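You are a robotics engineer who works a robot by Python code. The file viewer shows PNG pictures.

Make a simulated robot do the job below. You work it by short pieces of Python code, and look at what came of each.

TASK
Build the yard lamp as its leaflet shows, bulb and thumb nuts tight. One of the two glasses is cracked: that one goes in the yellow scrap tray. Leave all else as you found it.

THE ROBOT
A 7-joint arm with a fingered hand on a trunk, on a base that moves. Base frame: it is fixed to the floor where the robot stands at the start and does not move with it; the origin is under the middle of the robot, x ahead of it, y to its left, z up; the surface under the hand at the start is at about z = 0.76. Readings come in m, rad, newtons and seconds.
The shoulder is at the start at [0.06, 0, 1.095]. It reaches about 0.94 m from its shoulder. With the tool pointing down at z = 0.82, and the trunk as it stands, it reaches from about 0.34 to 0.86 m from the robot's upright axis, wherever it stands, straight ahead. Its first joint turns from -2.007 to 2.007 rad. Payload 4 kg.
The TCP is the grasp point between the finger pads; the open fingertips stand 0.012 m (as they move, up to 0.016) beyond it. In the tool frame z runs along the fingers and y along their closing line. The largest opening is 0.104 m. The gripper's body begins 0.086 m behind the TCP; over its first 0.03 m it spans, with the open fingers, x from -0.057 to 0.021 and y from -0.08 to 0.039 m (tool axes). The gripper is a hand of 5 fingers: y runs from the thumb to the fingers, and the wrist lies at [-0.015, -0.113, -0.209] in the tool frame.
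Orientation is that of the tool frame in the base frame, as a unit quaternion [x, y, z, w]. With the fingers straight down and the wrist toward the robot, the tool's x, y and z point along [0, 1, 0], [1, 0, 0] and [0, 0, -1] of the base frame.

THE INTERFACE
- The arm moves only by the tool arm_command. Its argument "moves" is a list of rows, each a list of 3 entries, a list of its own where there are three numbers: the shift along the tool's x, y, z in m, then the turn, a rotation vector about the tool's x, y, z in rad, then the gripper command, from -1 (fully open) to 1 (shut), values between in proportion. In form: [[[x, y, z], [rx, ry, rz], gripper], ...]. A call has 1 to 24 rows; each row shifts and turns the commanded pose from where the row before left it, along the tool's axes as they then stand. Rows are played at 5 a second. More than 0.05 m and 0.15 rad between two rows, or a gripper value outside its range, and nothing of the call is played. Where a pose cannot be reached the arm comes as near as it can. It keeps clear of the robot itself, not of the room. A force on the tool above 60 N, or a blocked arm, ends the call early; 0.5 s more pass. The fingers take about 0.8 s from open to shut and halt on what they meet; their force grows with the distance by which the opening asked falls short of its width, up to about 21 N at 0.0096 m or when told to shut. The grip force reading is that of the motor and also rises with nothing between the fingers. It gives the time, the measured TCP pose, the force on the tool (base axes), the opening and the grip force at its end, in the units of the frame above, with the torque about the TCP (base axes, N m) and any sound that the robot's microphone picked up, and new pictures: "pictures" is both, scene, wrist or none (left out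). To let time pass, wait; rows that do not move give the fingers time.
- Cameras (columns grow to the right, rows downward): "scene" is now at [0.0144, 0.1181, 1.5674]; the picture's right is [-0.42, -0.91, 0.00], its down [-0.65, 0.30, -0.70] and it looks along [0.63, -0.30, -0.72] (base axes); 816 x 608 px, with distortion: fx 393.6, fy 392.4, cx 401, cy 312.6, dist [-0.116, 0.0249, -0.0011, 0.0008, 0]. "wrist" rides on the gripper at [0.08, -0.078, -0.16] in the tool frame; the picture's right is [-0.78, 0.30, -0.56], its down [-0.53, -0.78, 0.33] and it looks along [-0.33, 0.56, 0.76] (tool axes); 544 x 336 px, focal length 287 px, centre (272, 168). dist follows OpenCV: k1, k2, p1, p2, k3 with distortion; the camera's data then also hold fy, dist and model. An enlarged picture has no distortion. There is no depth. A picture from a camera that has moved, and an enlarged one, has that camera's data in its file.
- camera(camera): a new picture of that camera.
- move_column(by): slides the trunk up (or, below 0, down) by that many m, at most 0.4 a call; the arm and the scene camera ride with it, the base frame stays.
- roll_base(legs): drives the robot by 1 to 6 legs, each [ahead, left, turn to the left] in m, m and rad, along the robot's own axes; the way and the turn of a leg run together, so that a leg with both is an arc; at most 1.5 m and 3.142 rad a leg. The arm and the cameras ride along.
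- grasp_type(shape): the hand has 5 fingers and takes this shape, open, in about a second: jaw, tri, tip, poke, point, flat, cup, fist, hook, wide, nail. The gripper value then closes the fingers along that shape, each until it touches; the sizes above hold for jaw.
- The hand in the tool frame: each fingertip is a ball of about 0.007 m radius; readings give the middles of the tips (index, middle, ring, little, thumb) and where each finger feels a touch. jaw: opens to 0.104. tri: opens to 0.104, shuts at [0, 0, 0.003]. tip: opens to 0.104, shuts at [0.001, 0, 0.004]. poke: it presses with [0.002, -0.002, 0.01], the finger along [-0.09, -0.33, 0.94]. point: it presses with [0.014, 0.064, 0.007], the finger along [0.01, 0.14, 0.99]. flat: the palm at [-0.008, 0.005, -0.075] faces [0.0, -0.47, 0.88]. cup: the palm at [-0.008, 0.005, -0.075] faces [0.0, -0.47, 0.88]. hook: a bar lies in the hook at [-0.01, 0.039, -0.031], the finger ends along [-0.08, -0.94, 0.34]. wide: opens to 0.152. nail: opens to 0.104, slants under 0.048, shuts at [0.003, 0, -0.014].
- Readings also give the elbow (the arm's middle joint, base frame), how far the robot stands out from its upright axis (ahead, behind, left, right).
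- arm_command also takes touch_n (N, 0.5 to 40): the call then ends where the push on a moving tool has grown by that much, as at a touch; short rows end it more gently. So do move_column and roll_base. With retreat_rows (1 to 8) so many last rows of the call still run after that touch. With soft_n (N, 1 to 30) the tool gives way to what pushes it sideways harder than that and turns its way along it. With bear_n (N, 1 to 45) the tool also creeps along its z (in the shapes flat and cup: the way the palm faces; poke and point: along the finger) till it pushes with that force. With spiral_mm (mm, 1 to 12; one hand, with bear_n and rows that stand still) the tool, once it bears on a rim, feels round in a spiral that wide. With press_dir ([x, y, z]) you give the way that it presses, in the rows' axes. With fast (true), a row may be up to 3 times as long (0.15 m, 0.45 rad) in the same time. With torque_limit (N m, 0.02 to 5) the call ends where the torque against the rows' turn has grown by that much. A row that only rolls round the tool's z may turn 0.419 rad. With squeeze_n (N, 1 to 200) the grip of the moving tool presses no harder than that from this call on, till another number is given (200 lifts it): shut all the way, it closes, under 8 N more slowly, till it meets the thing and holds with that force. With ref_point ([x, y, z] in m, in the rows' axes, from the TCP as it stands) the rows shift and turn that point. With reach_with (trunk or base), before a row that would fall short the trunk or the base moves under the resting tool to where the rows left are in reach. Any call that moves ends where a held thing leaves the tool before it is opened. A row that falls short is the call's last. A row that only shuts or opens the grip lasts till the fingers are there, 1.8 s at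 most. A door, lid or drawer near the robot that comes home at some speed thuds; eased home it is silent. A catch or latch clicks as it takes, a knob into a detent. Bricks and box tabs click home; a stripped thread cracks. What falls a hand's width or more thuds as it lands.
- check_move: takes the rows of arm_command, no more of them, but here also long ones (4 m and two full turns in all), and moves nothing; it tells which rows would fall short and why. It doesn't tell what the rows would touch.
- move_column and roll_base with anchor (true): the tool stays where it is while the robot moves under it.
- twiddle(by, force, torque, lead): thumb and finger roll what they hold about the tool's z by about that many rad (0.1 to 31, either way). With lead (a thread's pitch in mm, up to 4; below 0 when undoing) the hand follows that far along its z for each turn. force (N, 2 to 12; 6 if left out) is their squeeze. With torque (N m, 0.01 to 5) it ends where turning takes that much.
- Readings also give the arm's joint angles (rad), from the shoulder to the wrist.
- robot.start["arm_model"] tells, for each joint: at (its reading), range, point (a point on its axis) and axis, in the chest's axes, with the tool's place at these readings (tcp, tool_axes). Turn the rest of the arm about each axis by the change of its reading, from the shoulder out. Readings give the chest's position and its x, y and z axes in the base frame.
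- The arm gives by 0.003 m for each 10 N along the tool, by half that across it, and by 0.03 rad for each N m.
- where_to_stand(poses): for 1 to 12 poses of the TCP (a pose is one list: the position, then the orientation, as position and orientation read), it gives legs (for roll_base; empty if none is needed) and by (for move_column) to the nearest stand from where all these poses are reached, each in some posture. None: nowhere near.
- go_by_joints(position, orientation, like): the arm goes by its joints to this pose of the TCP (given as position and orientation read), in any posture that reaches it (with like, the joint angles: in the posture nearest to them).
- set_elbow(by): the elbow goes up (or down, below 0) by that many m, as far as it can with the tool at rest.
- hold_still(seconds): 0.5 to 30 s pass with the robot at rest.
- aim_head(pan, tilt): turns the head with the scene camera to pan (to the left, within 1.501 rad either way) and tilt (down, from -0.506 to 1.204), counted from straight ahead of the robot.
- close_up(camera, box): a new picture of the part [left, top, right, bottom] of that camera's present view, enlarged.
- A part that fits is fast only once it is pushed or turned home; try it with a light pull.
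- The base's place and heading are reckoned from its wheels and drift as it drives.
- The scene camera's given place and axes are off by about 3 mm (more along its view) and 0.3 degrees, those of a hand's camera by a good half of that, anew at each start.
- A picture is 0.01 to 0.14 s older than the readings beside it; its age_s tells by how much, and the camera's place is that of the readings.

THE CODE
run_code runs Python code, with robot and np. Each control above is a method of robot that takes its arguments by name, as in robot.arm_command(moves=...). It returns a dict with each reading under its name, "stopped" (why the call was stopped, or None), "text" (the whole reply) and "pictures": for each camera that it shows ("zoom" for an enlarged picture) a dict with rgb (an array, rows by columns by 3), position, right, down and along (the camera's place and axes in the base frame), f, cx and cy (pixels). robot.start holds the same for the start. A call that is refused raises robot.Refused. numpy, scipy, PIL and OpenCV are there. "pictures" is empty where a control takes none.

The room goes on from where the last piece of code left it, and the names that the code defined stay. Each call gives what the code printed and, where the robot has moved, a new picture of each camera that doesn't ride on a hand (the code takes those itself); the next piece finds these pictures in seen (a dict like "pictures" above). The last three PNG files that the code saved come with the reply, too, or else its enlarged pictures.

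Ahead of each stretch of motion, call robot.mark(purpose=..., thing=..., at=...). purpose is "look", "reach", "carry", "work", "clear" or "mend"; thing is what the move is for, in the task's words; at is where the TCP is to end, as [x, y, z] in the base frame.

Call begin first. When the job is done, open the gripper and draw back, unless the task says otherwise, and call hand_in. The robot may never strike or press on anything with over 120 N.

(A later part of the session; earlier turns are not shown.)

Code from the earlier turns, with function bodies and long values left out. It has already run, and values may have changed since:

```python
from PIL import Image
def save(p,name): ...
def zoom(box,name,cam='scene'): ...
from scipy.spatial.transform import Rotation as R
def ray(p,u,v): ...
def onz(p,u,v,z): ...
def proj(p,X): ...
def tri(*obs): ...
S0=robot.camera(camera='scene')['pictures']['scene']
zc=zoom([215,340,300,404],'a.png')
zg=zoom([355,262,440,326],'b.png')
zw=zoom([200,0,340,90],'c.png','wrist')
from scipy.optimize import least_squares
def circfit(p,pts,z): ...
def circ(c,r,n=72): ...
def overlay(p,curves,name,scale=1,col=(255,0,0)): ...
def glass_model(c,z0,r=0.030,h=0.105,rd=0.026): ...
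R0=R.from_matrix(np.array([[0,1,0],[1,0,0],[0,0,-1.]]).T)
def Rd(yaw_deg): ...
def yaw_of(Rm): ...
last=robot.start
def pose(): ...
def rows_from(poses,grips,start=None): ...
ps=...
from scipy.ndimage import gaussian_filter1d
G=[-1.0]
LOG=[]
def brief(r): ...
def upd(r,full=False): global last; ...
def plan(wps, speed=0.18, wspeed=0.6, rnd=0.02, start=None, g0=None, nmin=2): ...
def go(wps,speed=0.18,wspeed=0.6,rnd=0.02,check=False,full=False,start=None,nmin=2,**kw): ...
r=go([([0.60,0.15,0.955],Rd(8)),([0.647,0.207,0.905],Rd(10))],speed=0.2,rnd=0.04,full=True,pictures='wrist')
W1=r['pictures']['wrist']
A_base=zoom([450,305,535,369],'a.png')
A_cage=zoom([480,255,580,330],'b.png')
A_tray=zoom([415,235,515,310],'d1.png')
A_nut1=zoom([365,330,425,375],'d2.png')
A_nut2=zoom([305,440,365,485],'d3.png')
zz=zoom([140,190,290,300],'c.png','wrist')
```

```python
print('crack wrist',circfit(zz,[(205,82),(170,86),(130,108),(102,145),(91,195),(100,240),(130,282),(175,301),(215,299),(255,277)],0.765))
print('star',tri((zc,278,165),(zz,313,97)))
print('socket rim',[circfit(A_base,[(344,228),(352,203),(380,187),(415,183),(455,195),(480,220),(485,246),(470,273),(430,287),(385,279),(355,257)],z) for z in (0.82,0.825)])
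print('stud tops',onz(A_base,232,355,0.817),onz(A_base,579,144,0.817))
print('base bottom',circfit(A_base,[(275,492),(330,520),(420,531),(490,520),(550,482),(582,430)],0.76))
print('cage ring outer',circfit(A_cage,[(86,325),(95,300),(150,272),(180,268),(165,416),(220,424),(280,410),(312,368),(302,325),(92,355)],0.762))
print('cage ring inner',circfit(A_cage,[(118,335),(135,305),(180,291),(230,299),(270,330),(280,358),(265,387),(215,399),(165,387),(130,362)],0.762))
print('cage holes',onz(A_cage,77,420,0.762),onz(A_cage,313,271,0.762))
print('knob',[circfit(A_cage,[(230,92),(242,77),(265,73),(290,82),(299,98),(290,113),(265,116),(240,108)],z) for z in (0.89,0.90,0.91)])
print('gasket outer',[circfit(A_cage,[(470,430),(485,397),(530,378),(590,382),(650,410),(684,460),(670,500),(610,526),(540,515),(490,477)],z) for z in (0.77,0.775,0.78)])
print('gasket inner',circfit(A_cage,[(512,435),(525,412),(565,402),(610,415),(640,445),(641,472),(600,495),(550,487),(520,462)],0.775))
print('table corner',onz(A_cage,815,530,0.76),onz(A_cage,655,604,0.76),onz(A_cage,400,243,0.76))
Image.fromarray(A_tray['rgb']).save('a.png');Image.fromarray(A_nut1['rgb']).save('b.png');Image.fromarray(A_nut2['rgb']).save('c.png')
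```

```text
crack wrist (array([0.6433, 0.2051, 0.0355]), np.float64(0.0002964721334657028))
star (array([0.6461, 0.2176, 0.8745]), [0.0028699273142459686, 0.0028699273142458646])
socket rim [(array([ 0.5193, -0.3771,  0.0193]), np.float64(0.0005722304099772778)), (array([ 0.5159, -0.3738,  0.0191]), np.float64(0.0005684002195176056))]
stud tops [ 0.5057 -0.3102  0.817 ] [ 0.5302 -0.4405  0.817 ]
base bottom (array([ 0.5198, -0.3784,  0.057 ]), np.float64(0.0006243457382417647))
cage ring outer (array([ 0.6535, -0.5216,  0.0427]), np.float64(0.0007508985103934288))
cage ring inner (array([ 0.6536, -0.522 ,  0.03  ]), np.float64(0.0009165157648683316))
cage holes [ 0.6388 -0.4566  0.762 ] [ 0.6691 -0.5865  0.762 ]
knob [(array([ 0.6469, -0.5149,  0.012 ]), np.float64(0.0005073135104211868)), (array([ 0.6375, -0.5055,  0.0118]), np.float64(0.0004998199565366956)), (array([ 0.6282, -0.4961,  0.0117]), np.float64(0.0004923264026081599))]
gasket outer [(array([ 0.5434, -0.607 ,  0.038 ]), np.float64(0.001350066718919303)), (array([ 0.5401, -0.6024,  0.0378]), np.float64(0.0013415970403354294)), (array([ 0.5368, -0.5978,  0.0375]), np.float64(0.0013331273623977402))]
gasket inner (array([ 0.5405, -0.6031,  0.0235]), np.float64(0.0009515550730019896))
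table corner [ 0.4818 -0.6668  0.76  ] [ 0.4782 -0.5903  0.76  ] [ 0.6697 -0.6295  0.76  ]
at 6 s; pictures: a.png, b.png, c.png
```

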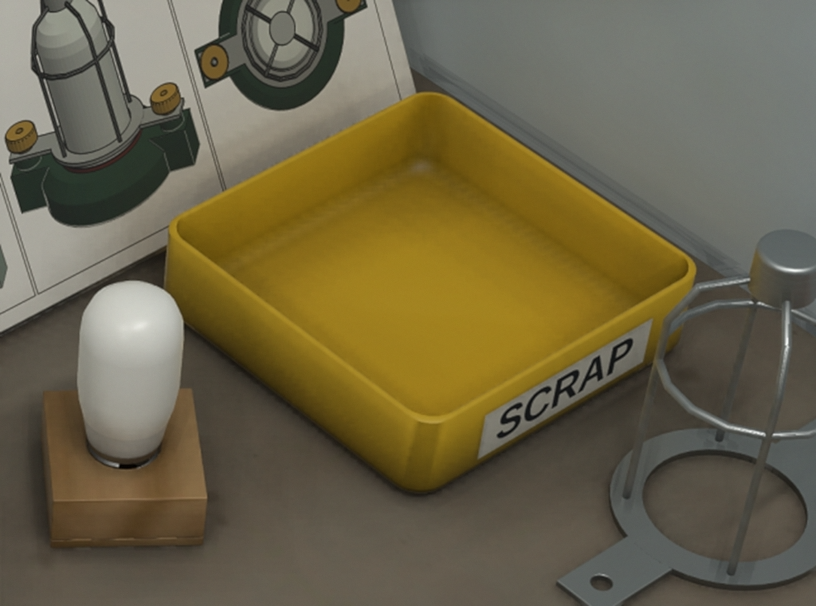

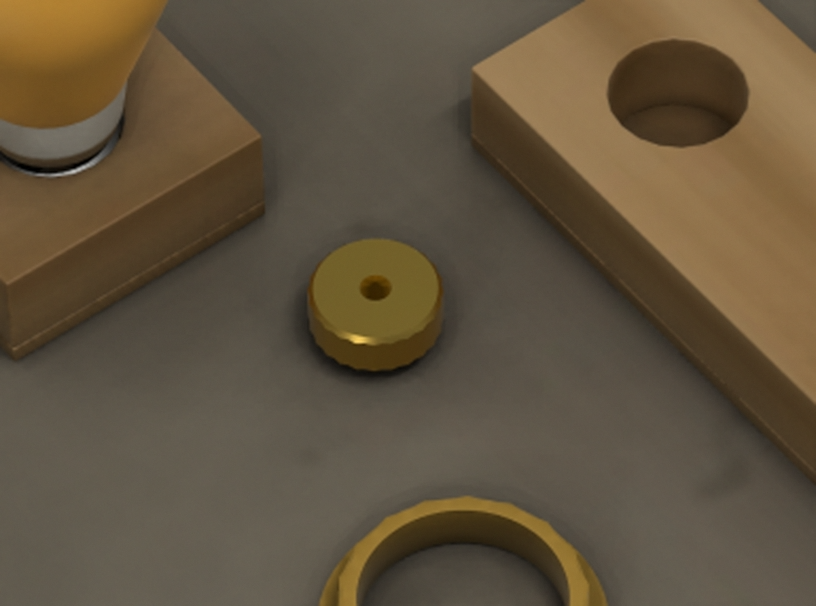

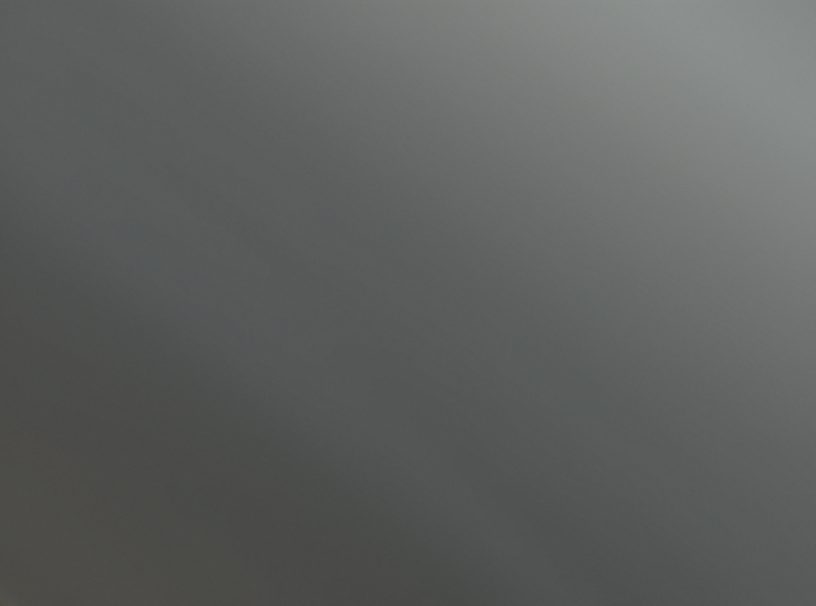

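```python
r=go([([0.645,0.205,0.885],Rd(10),-0.9),([0.645,0.205,0.832],Rd(10),-0.65)],speed=0.1)
def grip(g,**kw):
    r=robot.arm_command(moves=[[[0,0,0],[0,0,0],g]],**kw); G[0]=g; return upd(r,True)
r=grip(1.0,squeeze_n=12,pictures='wrist')
W2=r['pictures']['wrist']
overlay(W2,[],'a.png',2)
```

```text
t 7.6 pos [0.6435, 0.204, 0.832] yaw 10.2 F [-0.2, -0.1, -0.1] M [0.03, 0.01, 0.01] gap 0.0851 gf 0.0 stop None
t: 10.0
position: [0.6433, 0.2042, 0.832]
orientation: [0.641, 0.767, -0.001, -0.002]
wrist_force: [-0.8, -0.1, 0.1]
mean force: [-0.07, 0.03, -0.08]
moment: [-0.02, 0.02, 0.0]
finger_gap: 0.0528
gripper_force: 11.7
shape: tri
fingertips: [[0.0087, 0.0329, 0.0042], [-0.0085, 0.032, 0.0039], [-0.0247, -0.0078, -0.0559], [-0.0357, -0.0079, -0.0628], [0.0, -0.0349, 0.0036]]
touch: [[0.0062, 0.0272, 0.0045], [-0.007, 0.0271, 0.0044], -, -, [-0.0004, -0.0297, 0.0022]]
joint angles: [-0.574, 0.939, -0.339, 1.531, -2.112, -0.124, 2.431]
elbow: [0.2984, 0.1556, 1.3001]
joints allow a turn about the tool's z of: [0.349, -2.269]
trunk travel left (down, up): [-0.675, 0.315]
robot x, y, heading: [0.0002, 0.003, 0.002]
stands out: [0.712, 0.276, 0.276, 0.276]
chest position: [0.0035, 0.0014, 1.0956]
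chest axes: [[1.0, 0.0, -0.0018], [0.0, 1.0, -0.0015], [0.0018, 0.0015, 1.0]]
head pan, tilt: [-0.436, 0.798]
at 10 s; pictures: scene, a.png
```

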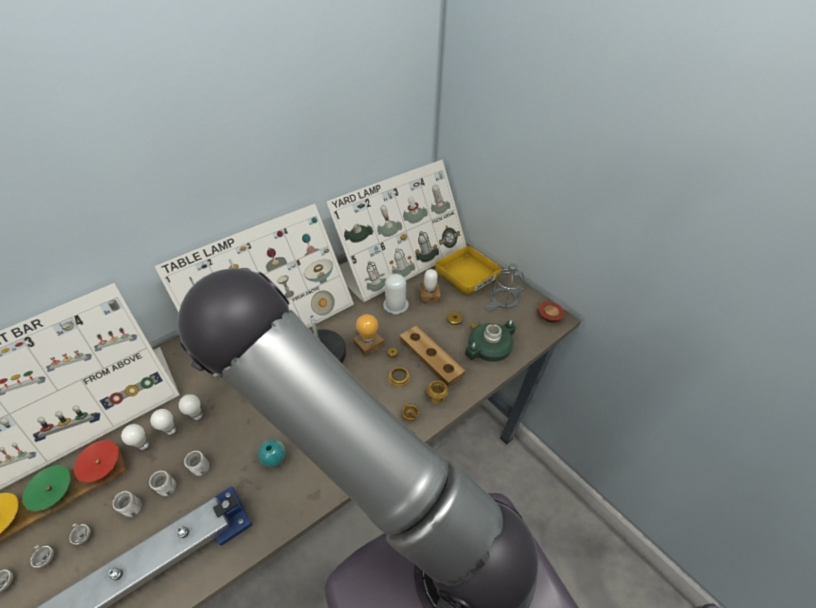

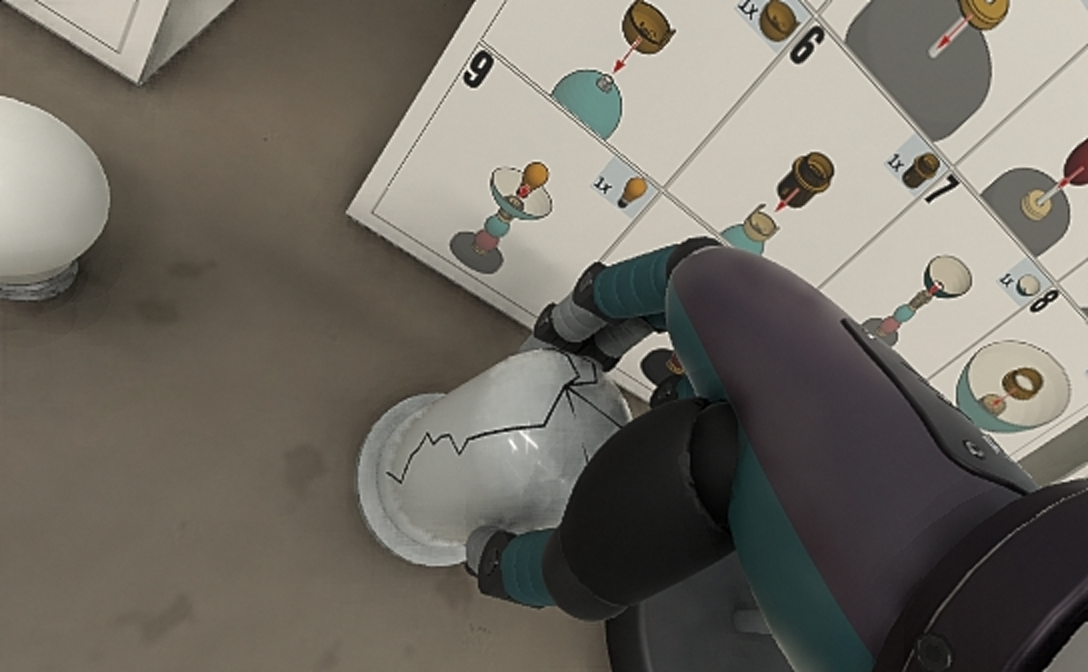

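```python
AM=robot.start['arm_model']; q0=np.array(AM['at']); PT=np.array(AM['point']); AX=np.array(AM['axis']); AX/=np.linalg.norm(AX,axis=1)[:,None]; RG=np.array(AM['range'])
TA=np.array(AM['tool_axes']).T
def fk(q):
    Rm=np.eye(3);t=np.zeros(3);pts=[]
    for i in range(7):
        pts.append(Rm@PT[i]+t)
        Ri=R.from_rotvec(AX[i]*(q[i]-q0[i])).as_matrix()
        t=t+Rm@(PT[i]-Ri@PT[i]); Rm=Rm@Ri
    return Rm@np.array(AM['tcp'])+t,Rm@TA,np.array(pts)
p,Rm,pts=fk(np.array(last['joint angles'])); print(p+np.array(last['chest position']),last['position'],pts+np.array(last['chest position']))
def ik(pos,Rt,qi,chest,w=0.01):
    def f(q):
        p,Rm,_=fk(q)
        return np.r_[(p+chest-pos)*10,R.from_matrix(Rm@Rt.as_matrix().T).as_rotvec(),w*(q-qi)]
    s=least_squares(f,np.clip(qi,RG[:,0]+.011,RG[:,1]-.011),bounds=(RG[:,0]+.01,RG[:,1]-.01))
    return s.x,np.linalg.norm(s.fun[:6])
for bx,by in [(0.08,-0.22),(0.10,-0.32)]:
    chest=np.array([bx,by,1.095]); q=np.array(robot.start['joint angles'])
    print(bx,by)
    for yw in range(-20,221,20):
        q,e=ik(np.array([0.503,-0.31,0.83]),Rd(yw),q,chest)
        print(yw,q.round(2),round(e,3),(fk(q)[2][3]+chest).round(2))
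for bx,by in [(0.08,-0.22),(0.10,-0.32)]:
    t=np.array([0.503-bx,-0.31-by,0.83])
    for yw in (170,190):
        print(bx,by,yw,robot.where_to_stand(poses=[list(t)+list(Rd(yw).as_quat())])['text'])
```

```text
[0.6449 0.2045 0.8356] [0.6433, 0.2042, 0.832] [[0.0627 0.0018 0.9958]
 [0.0627 0.0018 1.0958]
 [0.1337 0.0479 1.1578]
 [0.2996 0.1553 1.3026]
 [0.3752 0.1598 1.2201]
 [0.536  0.1694 1.0448]
 [0.5774 0.1769 0.9889]]
0.08 -0.22
-20 [-0.37  0.74 -0.67  2.36 -0.47 -0.54  0.82] 0.001 [ 0.36 -0.13  1.35]
0 [-0.22  0.75 -0.67  2.33 -0.84 -0.74  0.74] 0.0 [ 0.37 -0.17  1.35]
20 [-0.12  0.79 -0.69  2.24 -1.18 -0.91  0.66] 0.0 [ 0.38 -0.19  1.34]
40 [-0.07  0.84 -0.71  2.13 -1.46 -1.06  0.57] 0.0 [ 0.4  -0.2   1.33]
60 [-0.04  0.89 -0.72  2.   -1.69 -1.2   0.47] 0.0 [ 0.41 -0.21  1.32]
80 [-0.04  0.93 -0.71  1.87 -1.9  -1.31  0.35] 0.0 [ 0.42 -0.21  1.3 ]
100 [-0.06  0.97 -0.7   1.75 -2.08 -1.39  0.21] 0.0 [ 0.43 -0.2   1.29]
120 [-0.09  1.01 -0.69  1.66 -2.26 -1.45  0.05] 0.0 [ 0.43 -0.19  1.28]
140 [-0.15  1.02 -0.67  1.6  -2.43 -1.46 -0.13] 0.0 [ 0.43 -0.18  1.28]
160 [-0.22  1.02 -0.66  1.58 -2.6  -1.43 -0.31] 0.0 [ 0.43 -0.16  1.28]
180 [-0.29  1.01 -0.65  1.6  -2.76 -1.35 -0.49] 0.0 [ 0.42 -0.13  1.28]
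200 [-0.43  1.01 -0.71  1.67 -2.85 -1.23 -0.72] 0.0 [ 0.41 -0.1   1.28]
220 [-0.6   1.04 -0.84  1.77 -2.85 -1.08 -1.  ] 0.0 [ 0.39 -0.05  1.27]
0.1 -0.32
-20 [ 0.4   0.68  0.57  2.44 -2.34  0.76  2.61] 0.001 [ 0.36 -0.41  1.37]
0 [ 0.59  0.69  0.59  2.45 -2.75  0.6   2.5 ] 0.0 [ 0.34 -0.44  1.37]
20 [ 0.95  0.82  0.82  2.4  -2.85  0.41  2.03] 0.0 [ 0.31 -0.53  1.33]
40 [ 1.06  0.88  0.86  2.31 -2.85  0.1   1.65] 0.0 [ 0.29 -0.55  1.32]
60 [ 1.02  0.87  0.8   2.19 -2.85 -0.21  1.37] 0.0 [ 0.3  -0.55  1.32]
80 [ 0.88  0.85  0.69  2.06 -2.85 -0.51  1.13] 0.0 [ 0.33 -0.52  1.33]
100 [ 0.69  0.83  0.53  1.94 -2.85 -0.76  0.9 ] 0.0 [ 0.36 -0.48  1.33]
120 [ 0.46  0.82  0.34  1.84 -2.85 -0.97  0.66] 0.0 [ 0.39 -0.43  1.33]
140 [ 0.2   0.82  0.11  1.76 -2.85 -1.14  0.39] 0.0 [ 0.41 -0.37  1.33]
160 [-0.06  0.84 -0.13  1.71 -2.85 -1.24  0.11] 0.0 [ 0.42 -0.3   1.33]
180 [-0.33  0.88 -0.37  1.7  -2.85 -1.28 -0.19] 0.0 [ 0.41 -0.23  1.32]
200 [-0.57  0.93 -0.58  1.73 -2.85 -1.25 -0.49] 0.0 [ 0.39 -0.17  1.3 ]
220 [-0.78  0.98 -0.74  1.8  -2.85 -1.15 -0.78] 0.0 [ 0.36 -0.11  1.29]
0.08 -0.22 170 legs: []
by: 0.0
0.08 -0.22 190 legs: []
by: 0.0
0.1 -0.32 170 legs: []
by: 0.0
0.1 -0.32 190 legs: []
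by: 0.0
at 10 s; pictures: scene
```

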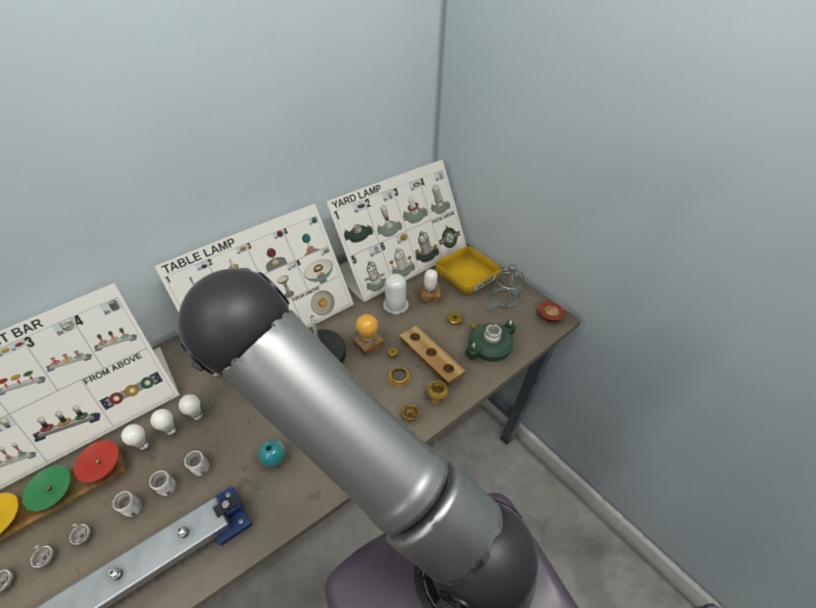

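```python
print(onz(A_tray,418,493,0.76),[onz(A_tray,424,421,z) for z in (0.79,0.795,0.8)])
C=[onz(A_tray,u,v,0.795) for u,v in [(172,226),(427,93),(696,268),(424,421)]];print(C,np.mean(C,0))
print('leaflet',onz(S0,362,302,0.76),onz(A_tray,165,250,0.76),[onz(S0,442,160,z) for z in (0.95,0.98,1.0)])
robot.mark(purpose='carry',thing='cracked glass to the yellow scrap tray',at=[0.79,-0.478,0.836])
r=go([([0.6433,0.2042,0.90],Rd(10)),([0.59,0.13,1.0],Rd(10))],speed=0.18,rnd=0.03)
print(r['fingertips'],r.get('touch'))
r=upd(robot.roll_base(legs=[[0.08,-0.22,0.0]]),True)
```

```text
[ 0.709  -0.4219  0.76  ] [array([ 0.7157, -0.4243,  0.79  ]), array([ 0.7112, -0.4208,  0.795 ]), array([ 0.7067, -0.4173,  0.8   ])]
[array([ 0.8513, -0.3915,  0.795 ]), array([ 0.8843, -0.5295,  0.795 ]), array([ 0.7427, -0.5639,  0.795 ]), array([ 0.7112, -0.4208,  0.795 ])] [ 0.7974 -0.4764  0.795 ]
leaflet [ 0.8165 -0.1291  0.76  ] [ 0.8766 -0.4046  0.76  ] [array([ 1.2014, -0.5996,  0.95  ]), array([ 1.1437, -0.5647,  0.98  ]), array([ 1.1053, -0.5414,  1.    ])]
t 12.2 pos [0.5889, 0.1319, 1.002] yaw 9.8 F [0.1, 0.7, -2.0] M [0.0, -0.02, 0.0] gap 0.0494 gf 11.8 stop None
[[0.0091, 0.0327, 0.0041], [-0.0092, 0.0308, 0.0041], [-0.0256, -0.0057, -0.0658], [-0.0374, -0.0058, -0.0697], [0.0, -0.0349, 0.0036]] [[0.0064, 0.0283, 0.0043], [-0.0079, 0.0258, 0.0042], None, None, [0.0007, -0.0284, 0.0032]]
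t: 14.3
position: [0.6684, -0.0869, 1.0008]
orientation: [0.641, 0.767, 0.0, 0.002]
wrist_force: [0.3, -0.4, -1.6]
moment: [0.0, 0.0, 0.01]
finger_gap: 0.0494
gripper_force: 11.7
shape: tri
fingertips: [[0.0091, 0.0327, 0.0041], [-0.0092, 0.0308, 0.0041], [-0.0256, -0.0057, -0.0658], [-0.0374, -0.0058, -0.0697], [0.0, -0.0349, 0.0036]]
touch: [[0.0069, 0.028, 0.0034], [-0.0084, 0.0253, 0.0042], -, -, [-0.0003, -0.0294, 0.0027]]
joint angles: [-0.789, 0.52, -0.728, 1.772, -2.33, -0.401, 2.548]
elbow: [0.2621, -0.0972, 1.3968]
trunk travel left (down, up): [-0.674, 0.316]
robot x, y, heading: [0.0811, -0.2231, 0.007]
stands out: [0.656, 0.276, 0.276, 0.276]
chest position: [0.0833, -0.2203, 1.0949]
chest axes: [[1.0, 0.0071, -0.0016], [-0.0071, 1.0, -0.0011], [0.0016, 0.0011, 1.0]]
head pan, tilt: [-0.436, 0.798]
at 14 s; pictures: scene
```

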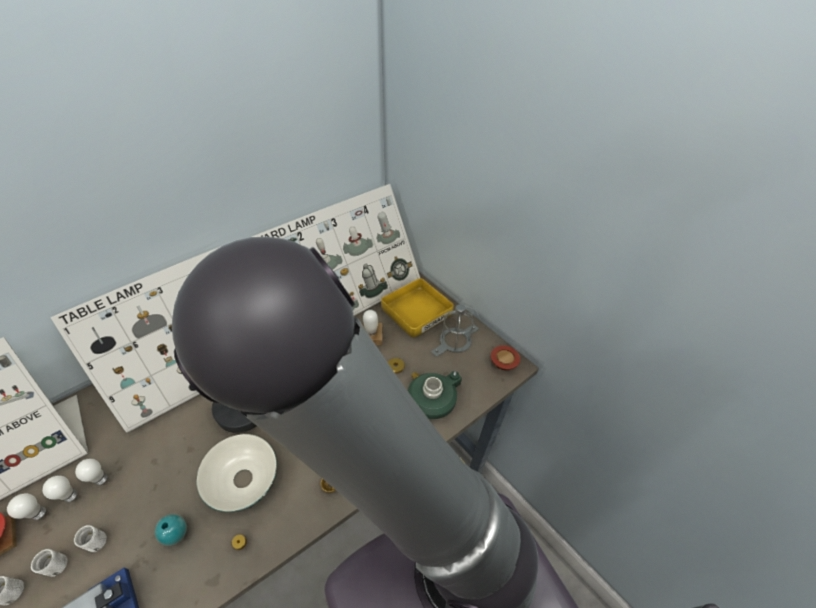

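```python
S2=seen['scene']
B_tray=zoom([370,270,470,345],'a.png')
B_base=zoom([392,360,477,424],'b.png')
B_cage=zoom([425,298,535,380],'c.png')
```

```text
at 14 s; pictures: a.png, b.png, c.png
```

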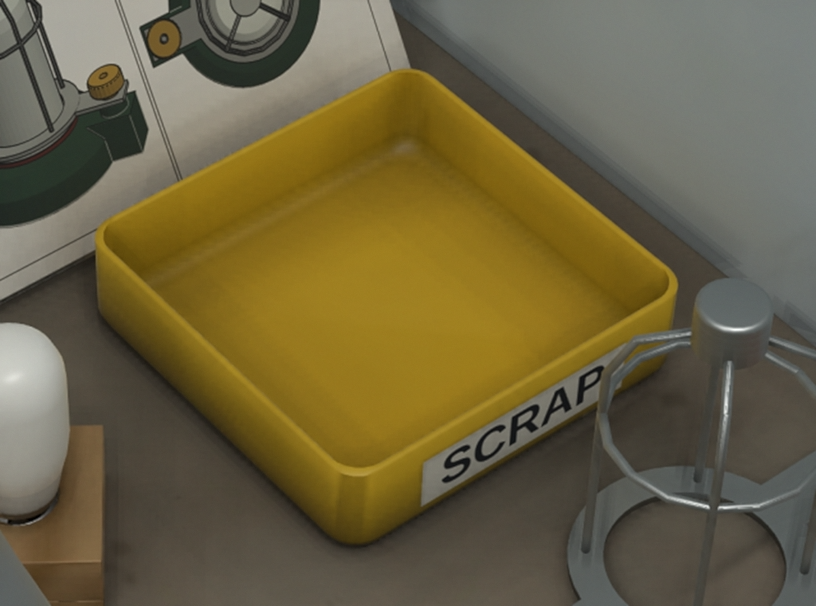

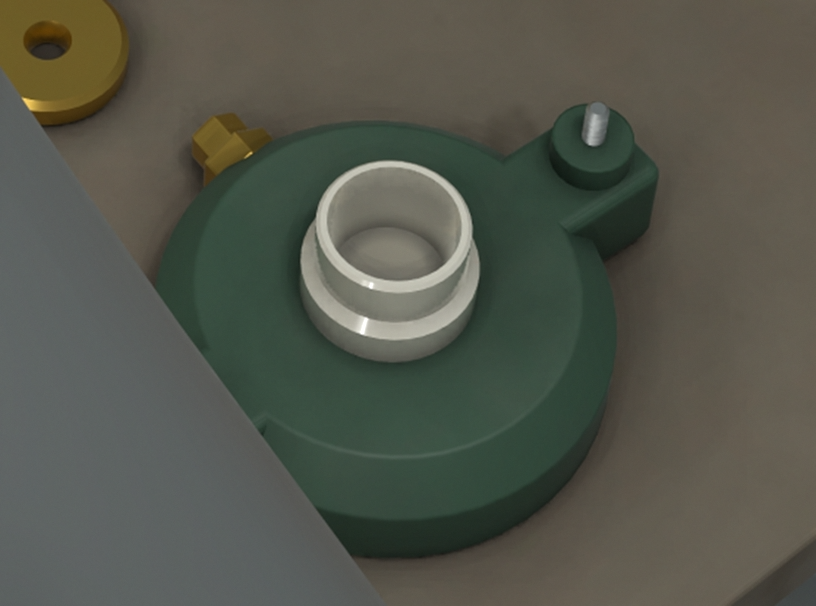

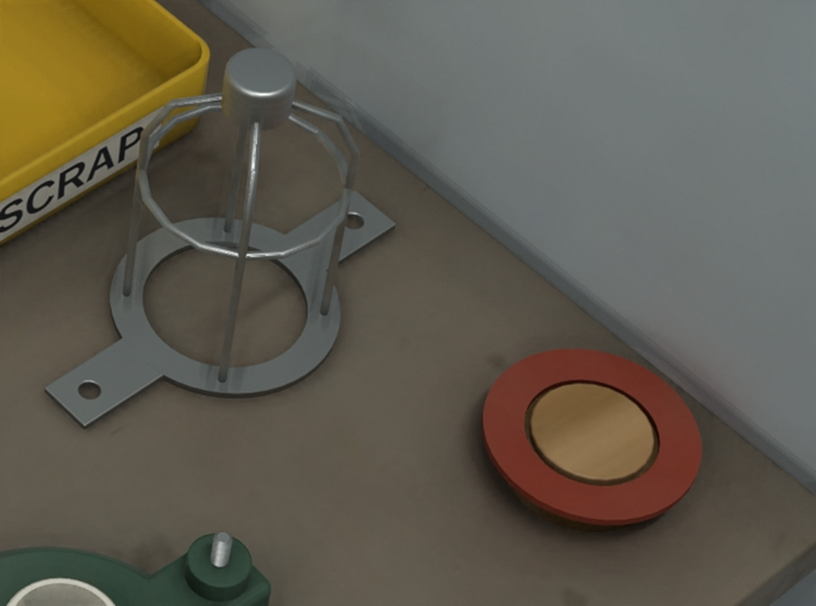

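```python
W3=robot.camera(camera='wrist')['pictures']['wrist']
p,Rm=pose()
overlay(W3,glass_model(p[:2],p[2]-0.072,0.029,0.112,0.026),'a.png',2)
B_nut2=zoom([210,520,270,565],'b.png')
```

```text
at 14 s; pictures: a.png, b.png
```

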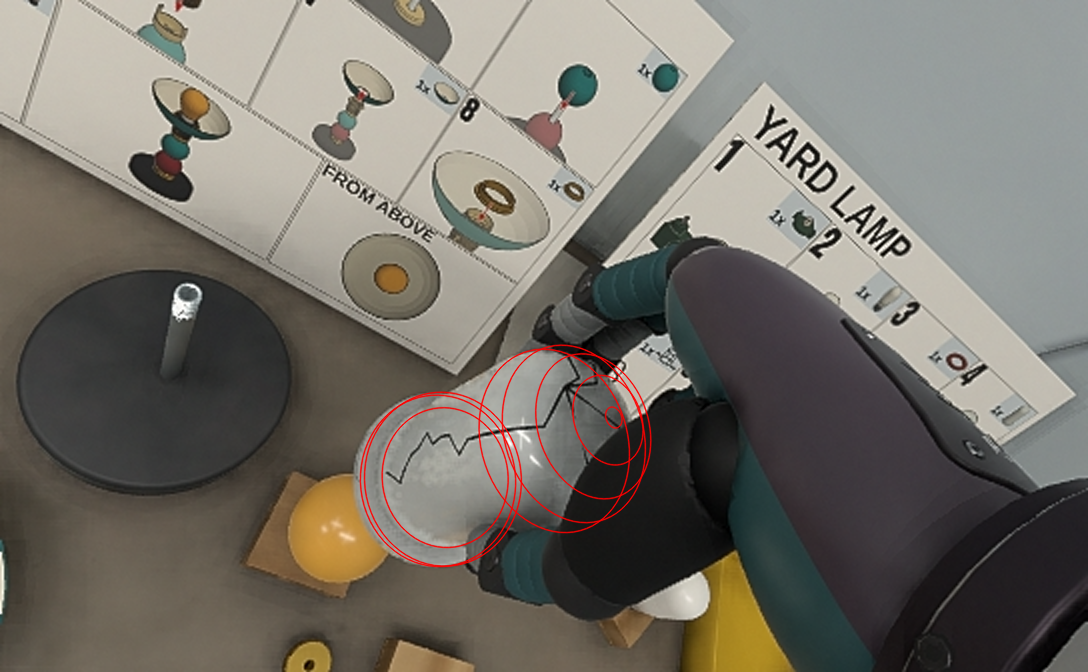

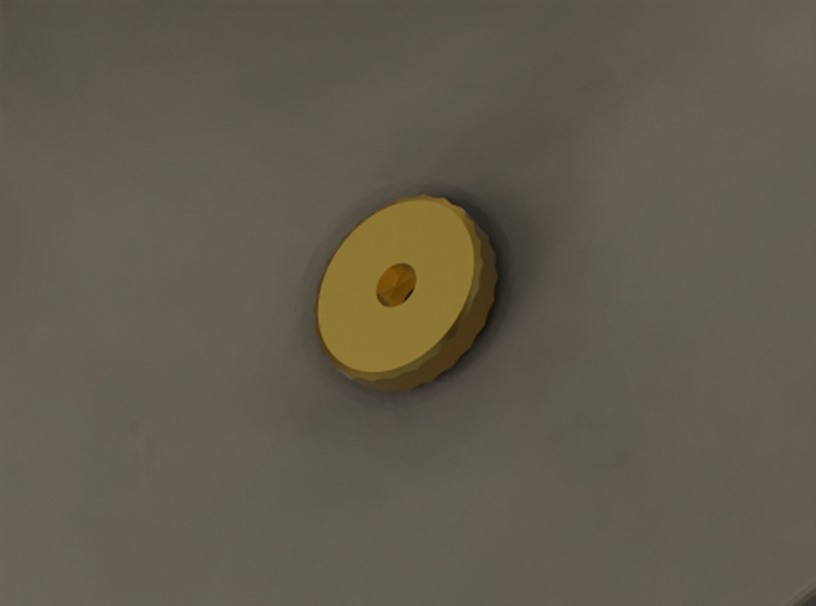

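```python
C=[onz(B_tray,u,v,0.795) for u,v in [(98,234),(409,71),(677,280),(348,473)]];print(C,np.mean(C,0))
print('cage holes',onz(B_cage,90,389,0.762),onz(B_cage,353,220,0.762))
print('socket',circfit(B_base,[(317,222),(328,188),(355,167),(392,161),(435,172),(463,197),(472,232),(460,268),(430,288),(392,292),(350,279),(325,255)],0.82))
print('stud R',onz(B_base,598,108,0.817))
print('nut2',onz(B_nut2,396,285,0.774))
T=np.mean(C,0)[:2]+[-0.008,0.002]
r=go([([T[0]-0.005,T[1]+0.03,0.985],Rd(10)),([T[0],T[1],0.93],Rd(10)),([T[0],T[1],0.848],Rd(10))],speed=0.2,rnd=0.03,pictures='wrist')
W4=r['pictures']['wrist'];overlay(W4,[],'a.png',2)
def down(d,step=0.004,g=None,**kw):
    n=int(np.ceil(abs(d)/step)); p,Rm=pose()
    v=Rm.inv().apply([0,0,-d/n])
    r=robot.arm_command(moves=[[[float(a) for a in v],[0,0,0],G[0] if g is None else g]]*n,**kw)
    if g is not None: G[0]=g
    return upd(r,True)
r=down(0.024,touch_n=2.5)
```

```text
[array([ 0.8518, -0.3877,  0.795 ]), array([ 0.8849, -0.527 ,  0.795 ]), array([ 0.7468, -0.5623,  0.795 ]), array([ 0.713 , -0.4187,  0.795 ])] [ 0.7991 -0.4739  0.795 ]
cage holes [ 0.641  -0.4557  0.762 ] [ 0.6717 -0.5854  0.762 ]
socket (array([ 0.5211, -0.3774,  0.0192]), np.float64(0.0002831662069927368))
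stud R [ 0.5327 -0.4416  0.817 ]
nut2 [0.38   0.1013 0.774 ]
t 18.8 pos [0.7913, -0.4718, 0.8476] yaw 10.2 F [0.1, 0.6, -1.5] M [0.01, -0.01, -0.02] gap 0.0493 gf 12.4 stop None
t: 20.3
position: [0.7925, -0.4697, 0.8373]
orientation: [0.641, 0.767, 0.001, 0.002]
wrist_force: [-0.2, 0.0, -1.4]
moment: [-0.01, -0.02, -0.04]
finger_gap: 0.049
gripper_force: 11.7
shape: tri
fingertips: [[0.0091, 0.0327, 0.0041], [-0.0092, 0.0308, 0.0041], [-0.0253, -0.0044, -0.066], [-0.0374, -0.0058, -0.0697], [0.0009, -0.0353, 0.003]]
touch: [[0.0067, 0.0276, 0.0037], [-0.0084, 0.0262, 0.0043], -, -, [-0.0003, -0.0293, 0.0029]]
joint angles: [0.295, 1.175, -0.412, 1.021, -1.923, -0.728, 1.751]
elbow: [0.4507, -0.3106, 1.2287]
joints allow a turn about the tool's z of: [0.873, -0.698]
trunk travel left (down, up): [-0.674, 0.316]
robot x, y, heading: [0.0812, -0.2233, 0.007]
stands out: [0.777, 0.276, 0.276, 0.344]
chest position: [0.0833, -0.222, 1.0931]
chest axes: [[1.0, 0.0071, -0.0023], [-0.0071, 1.0, 0.0003], [0.0023, -0.0003, 1.0]]
head pan, tilt: [-0.436, 0.798]
stopped in row 5: the force on the tool changed by as much as was asked; the commanded pose now lies on the row's line, as far along as the tool got
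at 20 s; pictures: scene, a.png
```

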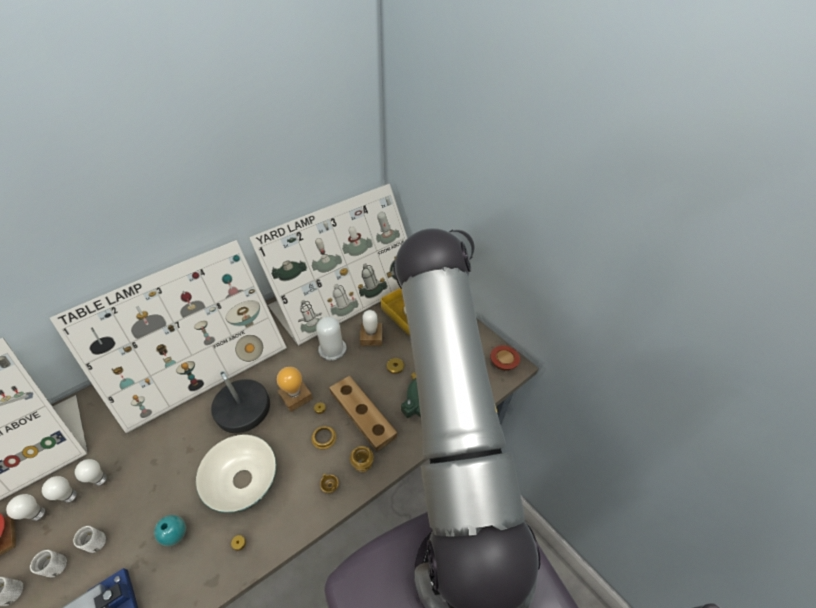

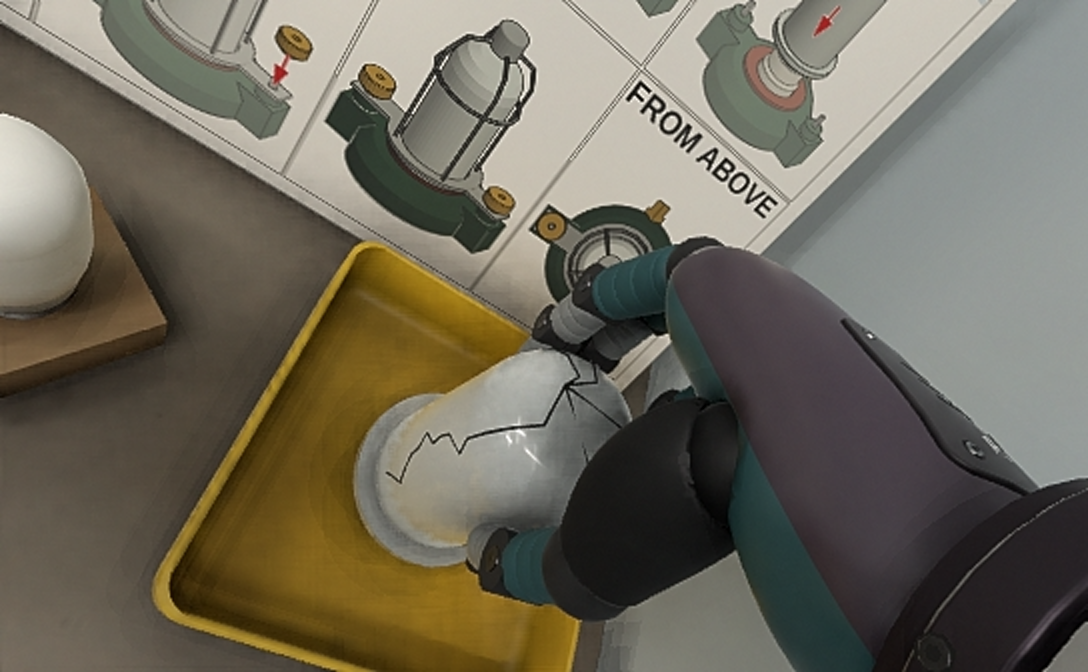

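```python
S3=seen['scene']
B_bulb=zoom([340,303,404,351],'a.png')
B_good=zoom([296,310,368,364],'b.png')
B_nut1=zoom([290,385,350,430],'c.png')
```

```text
at 20 s; pictures: a.png, b.png, c.png
```

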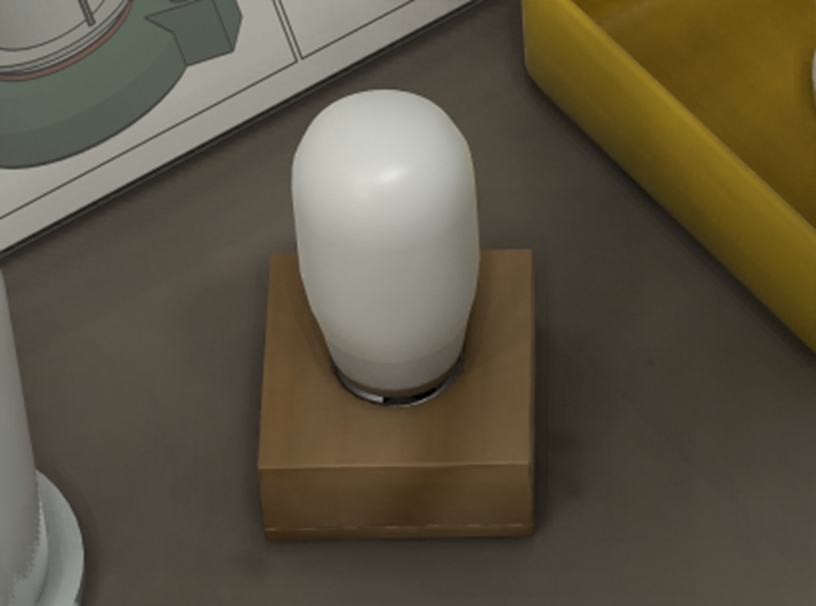

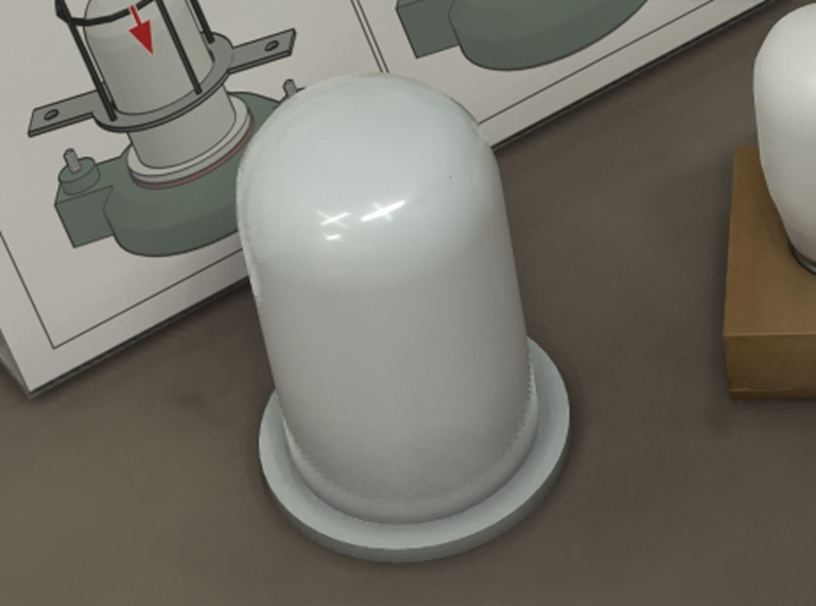

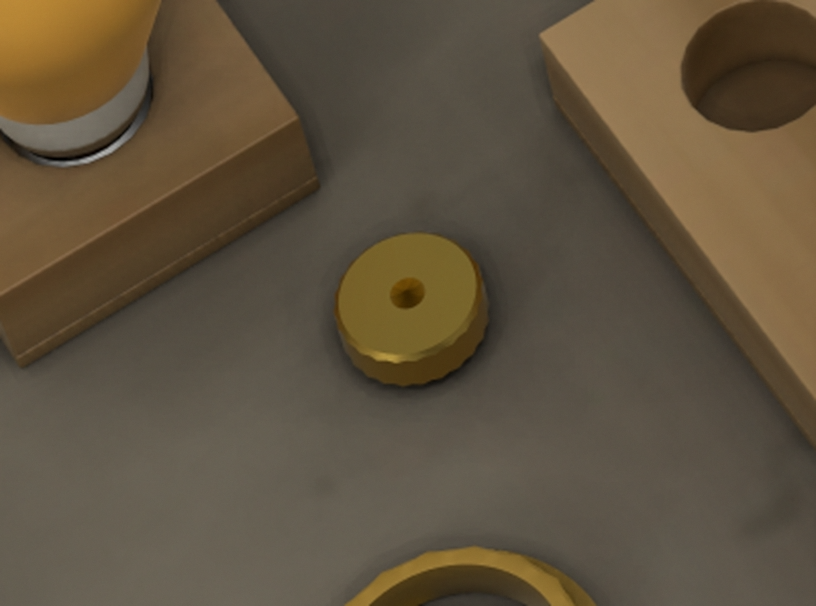

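```python
print(onz(B_bulb,266,540,0.76),onz(B_bulb,535,537,0.76))
for z in (0.782,0.784,0.786):
    C=np.array([onz(B_bulb,u,v,z) for u,v in [(258,467),(533,464),(533,250),(271,255)]]);print(z,C[0],C[1],C.mean(0))
print('good',circfit(B_good,[(260,445),(272,490),(315,530),(395,549),(470,535),(535,492),(567,430),(560,380),(530,338),(273,393)],0.765))
print('nut1',circfit(B_nut1,[(338,300),(352,262),(385,240),(420,233),(460,247),(476,280),(462,322),(425,350),(385,355),(350,338)],0.774), tri((B_nut1,407,293),(A_nut1,375,288)))
def rev(c,z0,prof): return [circ([c[0],c[1],z0+h],max(r,1e-4)) for h,r in prof]
bulbprof=[(0.022,0.0135),(0.032,0.0145),(0.055,0.019),(0.08,0.019),(0.088,0.016),(0.094,0.009),(0.096,0)]
cb=np.array([onz(B_bulb,u,v,0.784) for u,v in [(258,467),(533,464),(533,250),(271,255)]]).mean(0)
overlay(B_bulb,rev(cb,0.762,bulbprof),'a.png')
overlay(zw,rev(cb+[-0.009,0.003,0],0.762,bulbprof),'b.png',2)
```

```text
[ 0.7428 -0.2819  0.76  ] [ 0.72   -0.3337  0.76  ]
0.782 [ 0.7442 -0.2824  0.782 ] [ 0.7212 -0.3346  0.782 ] [ 0.7604 -0.3202  0.782 ]
0.784 [ 0.7425 -0.2819  0.784 ] [ 0.7196 -0.334   0.784 ] [ 0.7587 -0.3196  0.784 ]
0.786 [ 0.7409 -0.2815  0.786 ] [ 0.718  -0.3334  0.786 ] [ 0.757  -0.3191  0.786 ]
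good (array([ 0.7618, -0.2102,  0.0362]), np.float64(0.0003507424135582998))
nut1 (array([ 0.5992, -0.1278,  0.0122]), np.float64(0.0002137564586491402)) (array([ 0.5984, -0.128 ,  0.7748]), [0.00035342807249511433, 0.0003534280724949856])
at 20 s; pictures: a.png, b.png
```

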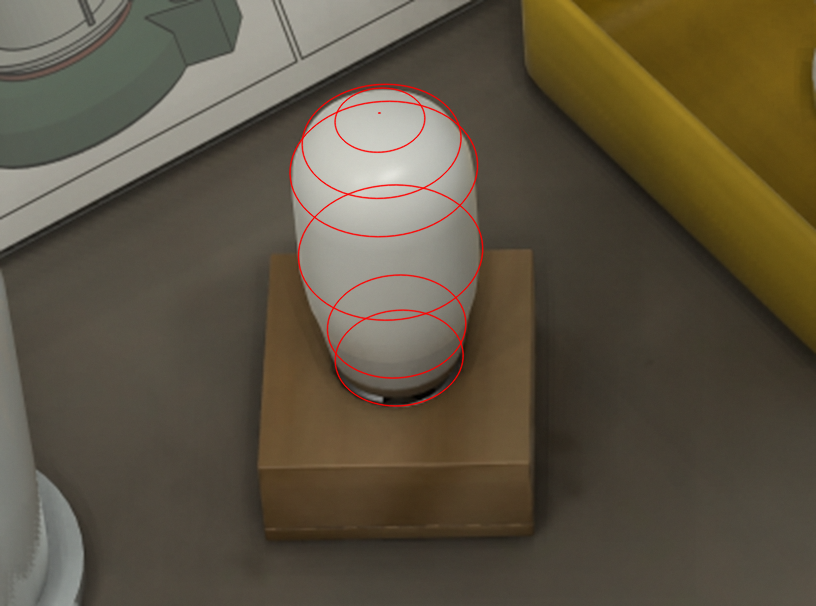

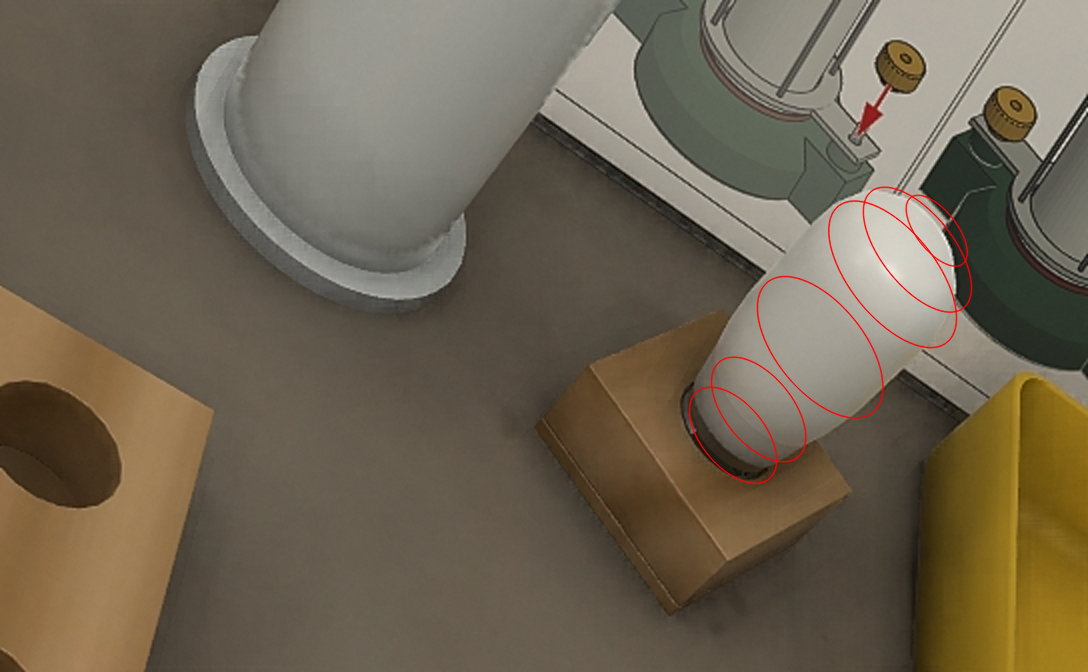

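```python
robot.mark(purpose='clear',thing='cracked glass',at=[0.79,-0.468,0.905])
r=grip(-0.65)
p,Rm=pose()
robot.mark(purpose='reach',thing='bulb',at=[0.751,-0.318,0.834])
r=go([([p[0],p[1],0.915],Rd(10)),([0.757,-0.345,0.915],Rd(10)),([0.751,-0.318,0.885],Rd(10),-0.65)],speed=0.18,rnd=0.015)
r=upd(robot.grasp_type(shape='tip'),True); G[0]=-1
W5=robot.camera(camera='wrist')['pictures']['wrist']
overlay(W5,rev([0.751,-0.318],0.76,bulbprof),'a.png',2)
z5=zoom([150,170,290,290],'b.png','wrist')
```

```text
t: 21.9
position: [0.7926, -0.4695, 0.8374]
orientation: [0.641, 0.767, 0.001, 0.002]
wrist_force: [-0.8, -0.6, 0.2]
mean force: [0.23, 0.04, -0.39]
moment: [0.01, 0.05, -0.01]
finger_gap: 0.0854
gripper_force: 0.0
shape: tri
fingertips: [[0.0075, 0.0493, 0.0051], [-0.0093, 0.0496, 0.0046], [-0.025, -0.0078, -0.0565], [-0.0367, -0.0082, -0.0633], [0.0006, -0.051, 0.0032]]
joint angles: [0.295, 1.175, -0.412, 1.021, -1.922, -0.728, 1.751]
elbow: [0.4507, -0.3106, 1.2287]
joints allow a turn about the tool's z of: [0.873, -0.698]
trunk travel left (down, up): [-0.674, 0.316]
robot x, y, heading: [0.0812, -0.2233, 0.007]
stands out: [0.785, 0.276, 0.276, 0.344]
chest position: [0.0832, -0.2219, 1.0932]
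chest axes: [[1.0, 0.0072, -0.0022], [-0.0072, 1.0, 0.0003], [0.0022, -0.0003, 1.0]]
head pan, tilt: [-0.436, 0.798]
t 25.3 pos [0.7506, -0.3203, 0.8848] yaw 9.7 F [-0.4, -0.2, -0.5] M [0.01, 0.0, -0.02] gap 0.0854 gf 0.0 stop None
t: 26.2
position: [0.7506, -0.3203, 0.8849]
orientation: [0.645, 0.764, -0.001, -0.002]
wrist_force: [-0.2, -0.1, 0.8]
moment: [-0.01, -0.02, 0.0]
finger_gap: 0.0943
gripper_force: 0.2
shape: tip
fingertips: [[0.0004, 0.0543, 0.0038], [-0.0082, -0.0039, -0.0416], [-0.0249, -0.0078, -0.056], [-0.0361, -0.0081, -0.0624], [-0.0005, -0.0589, 0.002]]
joint angles: [0.003, 0.867, -0.4, 1.484, -1.861, -0.524, 1.742]
elbow: [0.4075, -0.2206, 1.3222]
trunk travel left (down, up): [-0.674, 0.316]
robot x, y, heading: [0.0812, -0.2233, 0.007]
stands out: [0.732, 0.276, 0.276, 0.276]
chest position: [0.0835, -0.2209, 1.0927]
chest axes: [[1.0, 0.0072, -0.0019], [-0.0072, 1.0, -0.0003], [0.0019, 0.0003, 1.0]]
head pan, tilt: [-0.436, 0.798]
at 26 s; pictures: scene, a.png, b.png
```

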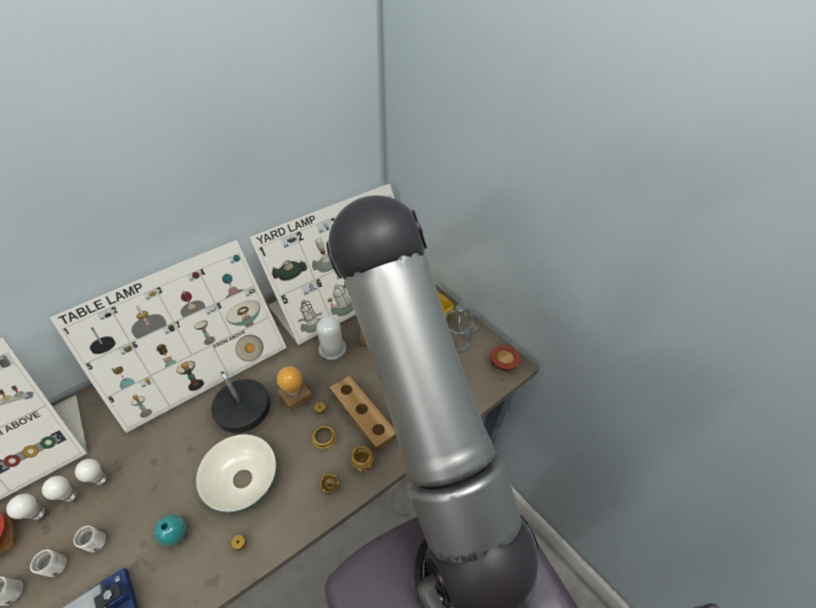

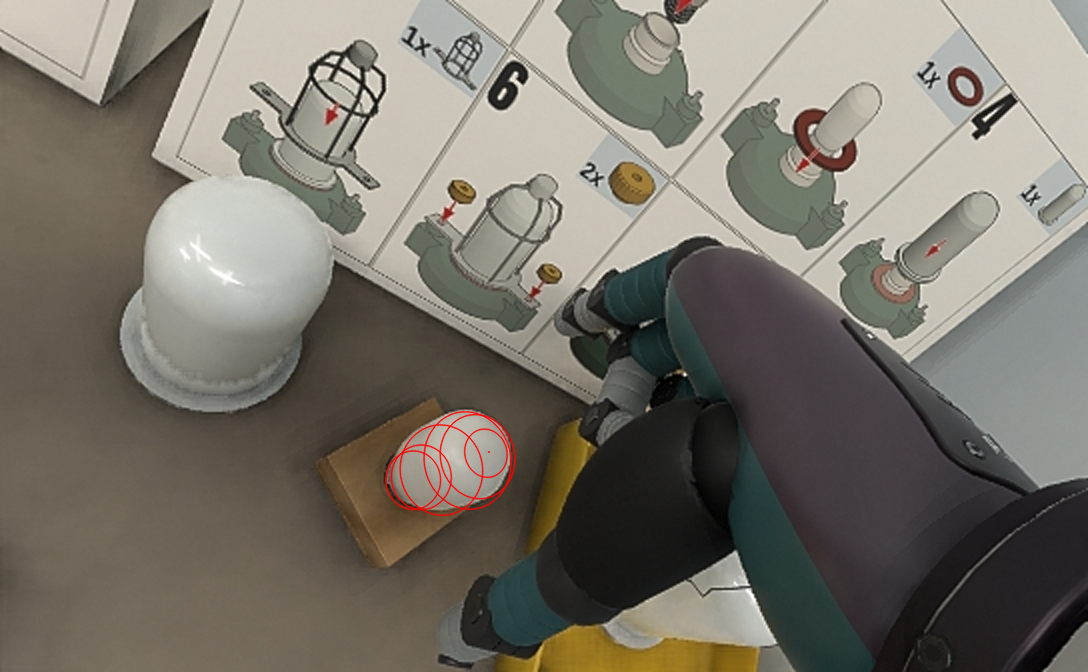

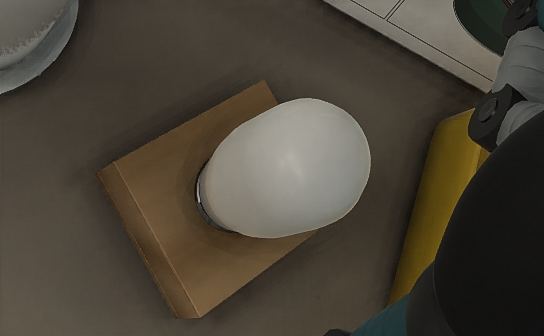

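```python
r=go([([0.7513,-0.3178,0.868],Rd(10),-0.5),([0.7513,-0.3178,0.835],Rd(10),-0.1)],speed=0.08,rnd=0.01,full=True)
W6=robot.camera(camera='wrist')['pictures']['wrist']
z6=zoom([180,160,320,280],'b.png','wrist')
overlay(z6,rev([0.7513,-0.3178],0.76,bulbprof),'b.png',2)
```

```text
t: 28.2
position: [0.7513, -0.3186, 0.8331]
orientation: [0.641, 0.767, 0.0, 0.002]
wrist_force: [0.1, -0.3, 0.0]
moment: [-0.01, 0.01, 0.03]
finger_gap: 0.0515
gripper_force: 0.1
shape: tip
fingertips: [[-0.0001, 0.0325, 0.0045], [-0.0093, -0.0039, -0.0491], [-0.026, -0.0065, -0.0572], [-0.037, -0.0081, -0.0631], [-0.0001, -0.0332, 0.0035]]
joint angles: [0.073, 0.953, -0.29, 1.477, -1.731, -0.44, 1.557]
elbow: [0.4256, -0.239, 1.2957]
joints allow a turn about the tool's z of: [0.524, -1.745]
trunk travel left (down, up): [-0.674, 0.316]
robot x, y, heading: [0.0812, -0.2233, 0.007]
stands out: [0.721, 0.276, 0.276, 0.276]
chest position: [0.0835, -0.2214, 1.0942]
chest axes: [[1.0, 0.0072, -0.002], [-0.0072, 1.0, -0.0003], [0.002, 0.0003, 1.0]]
head pan, tilt: [-0.436, 0.798]
at 28 s; pictures: scene, b.png
```

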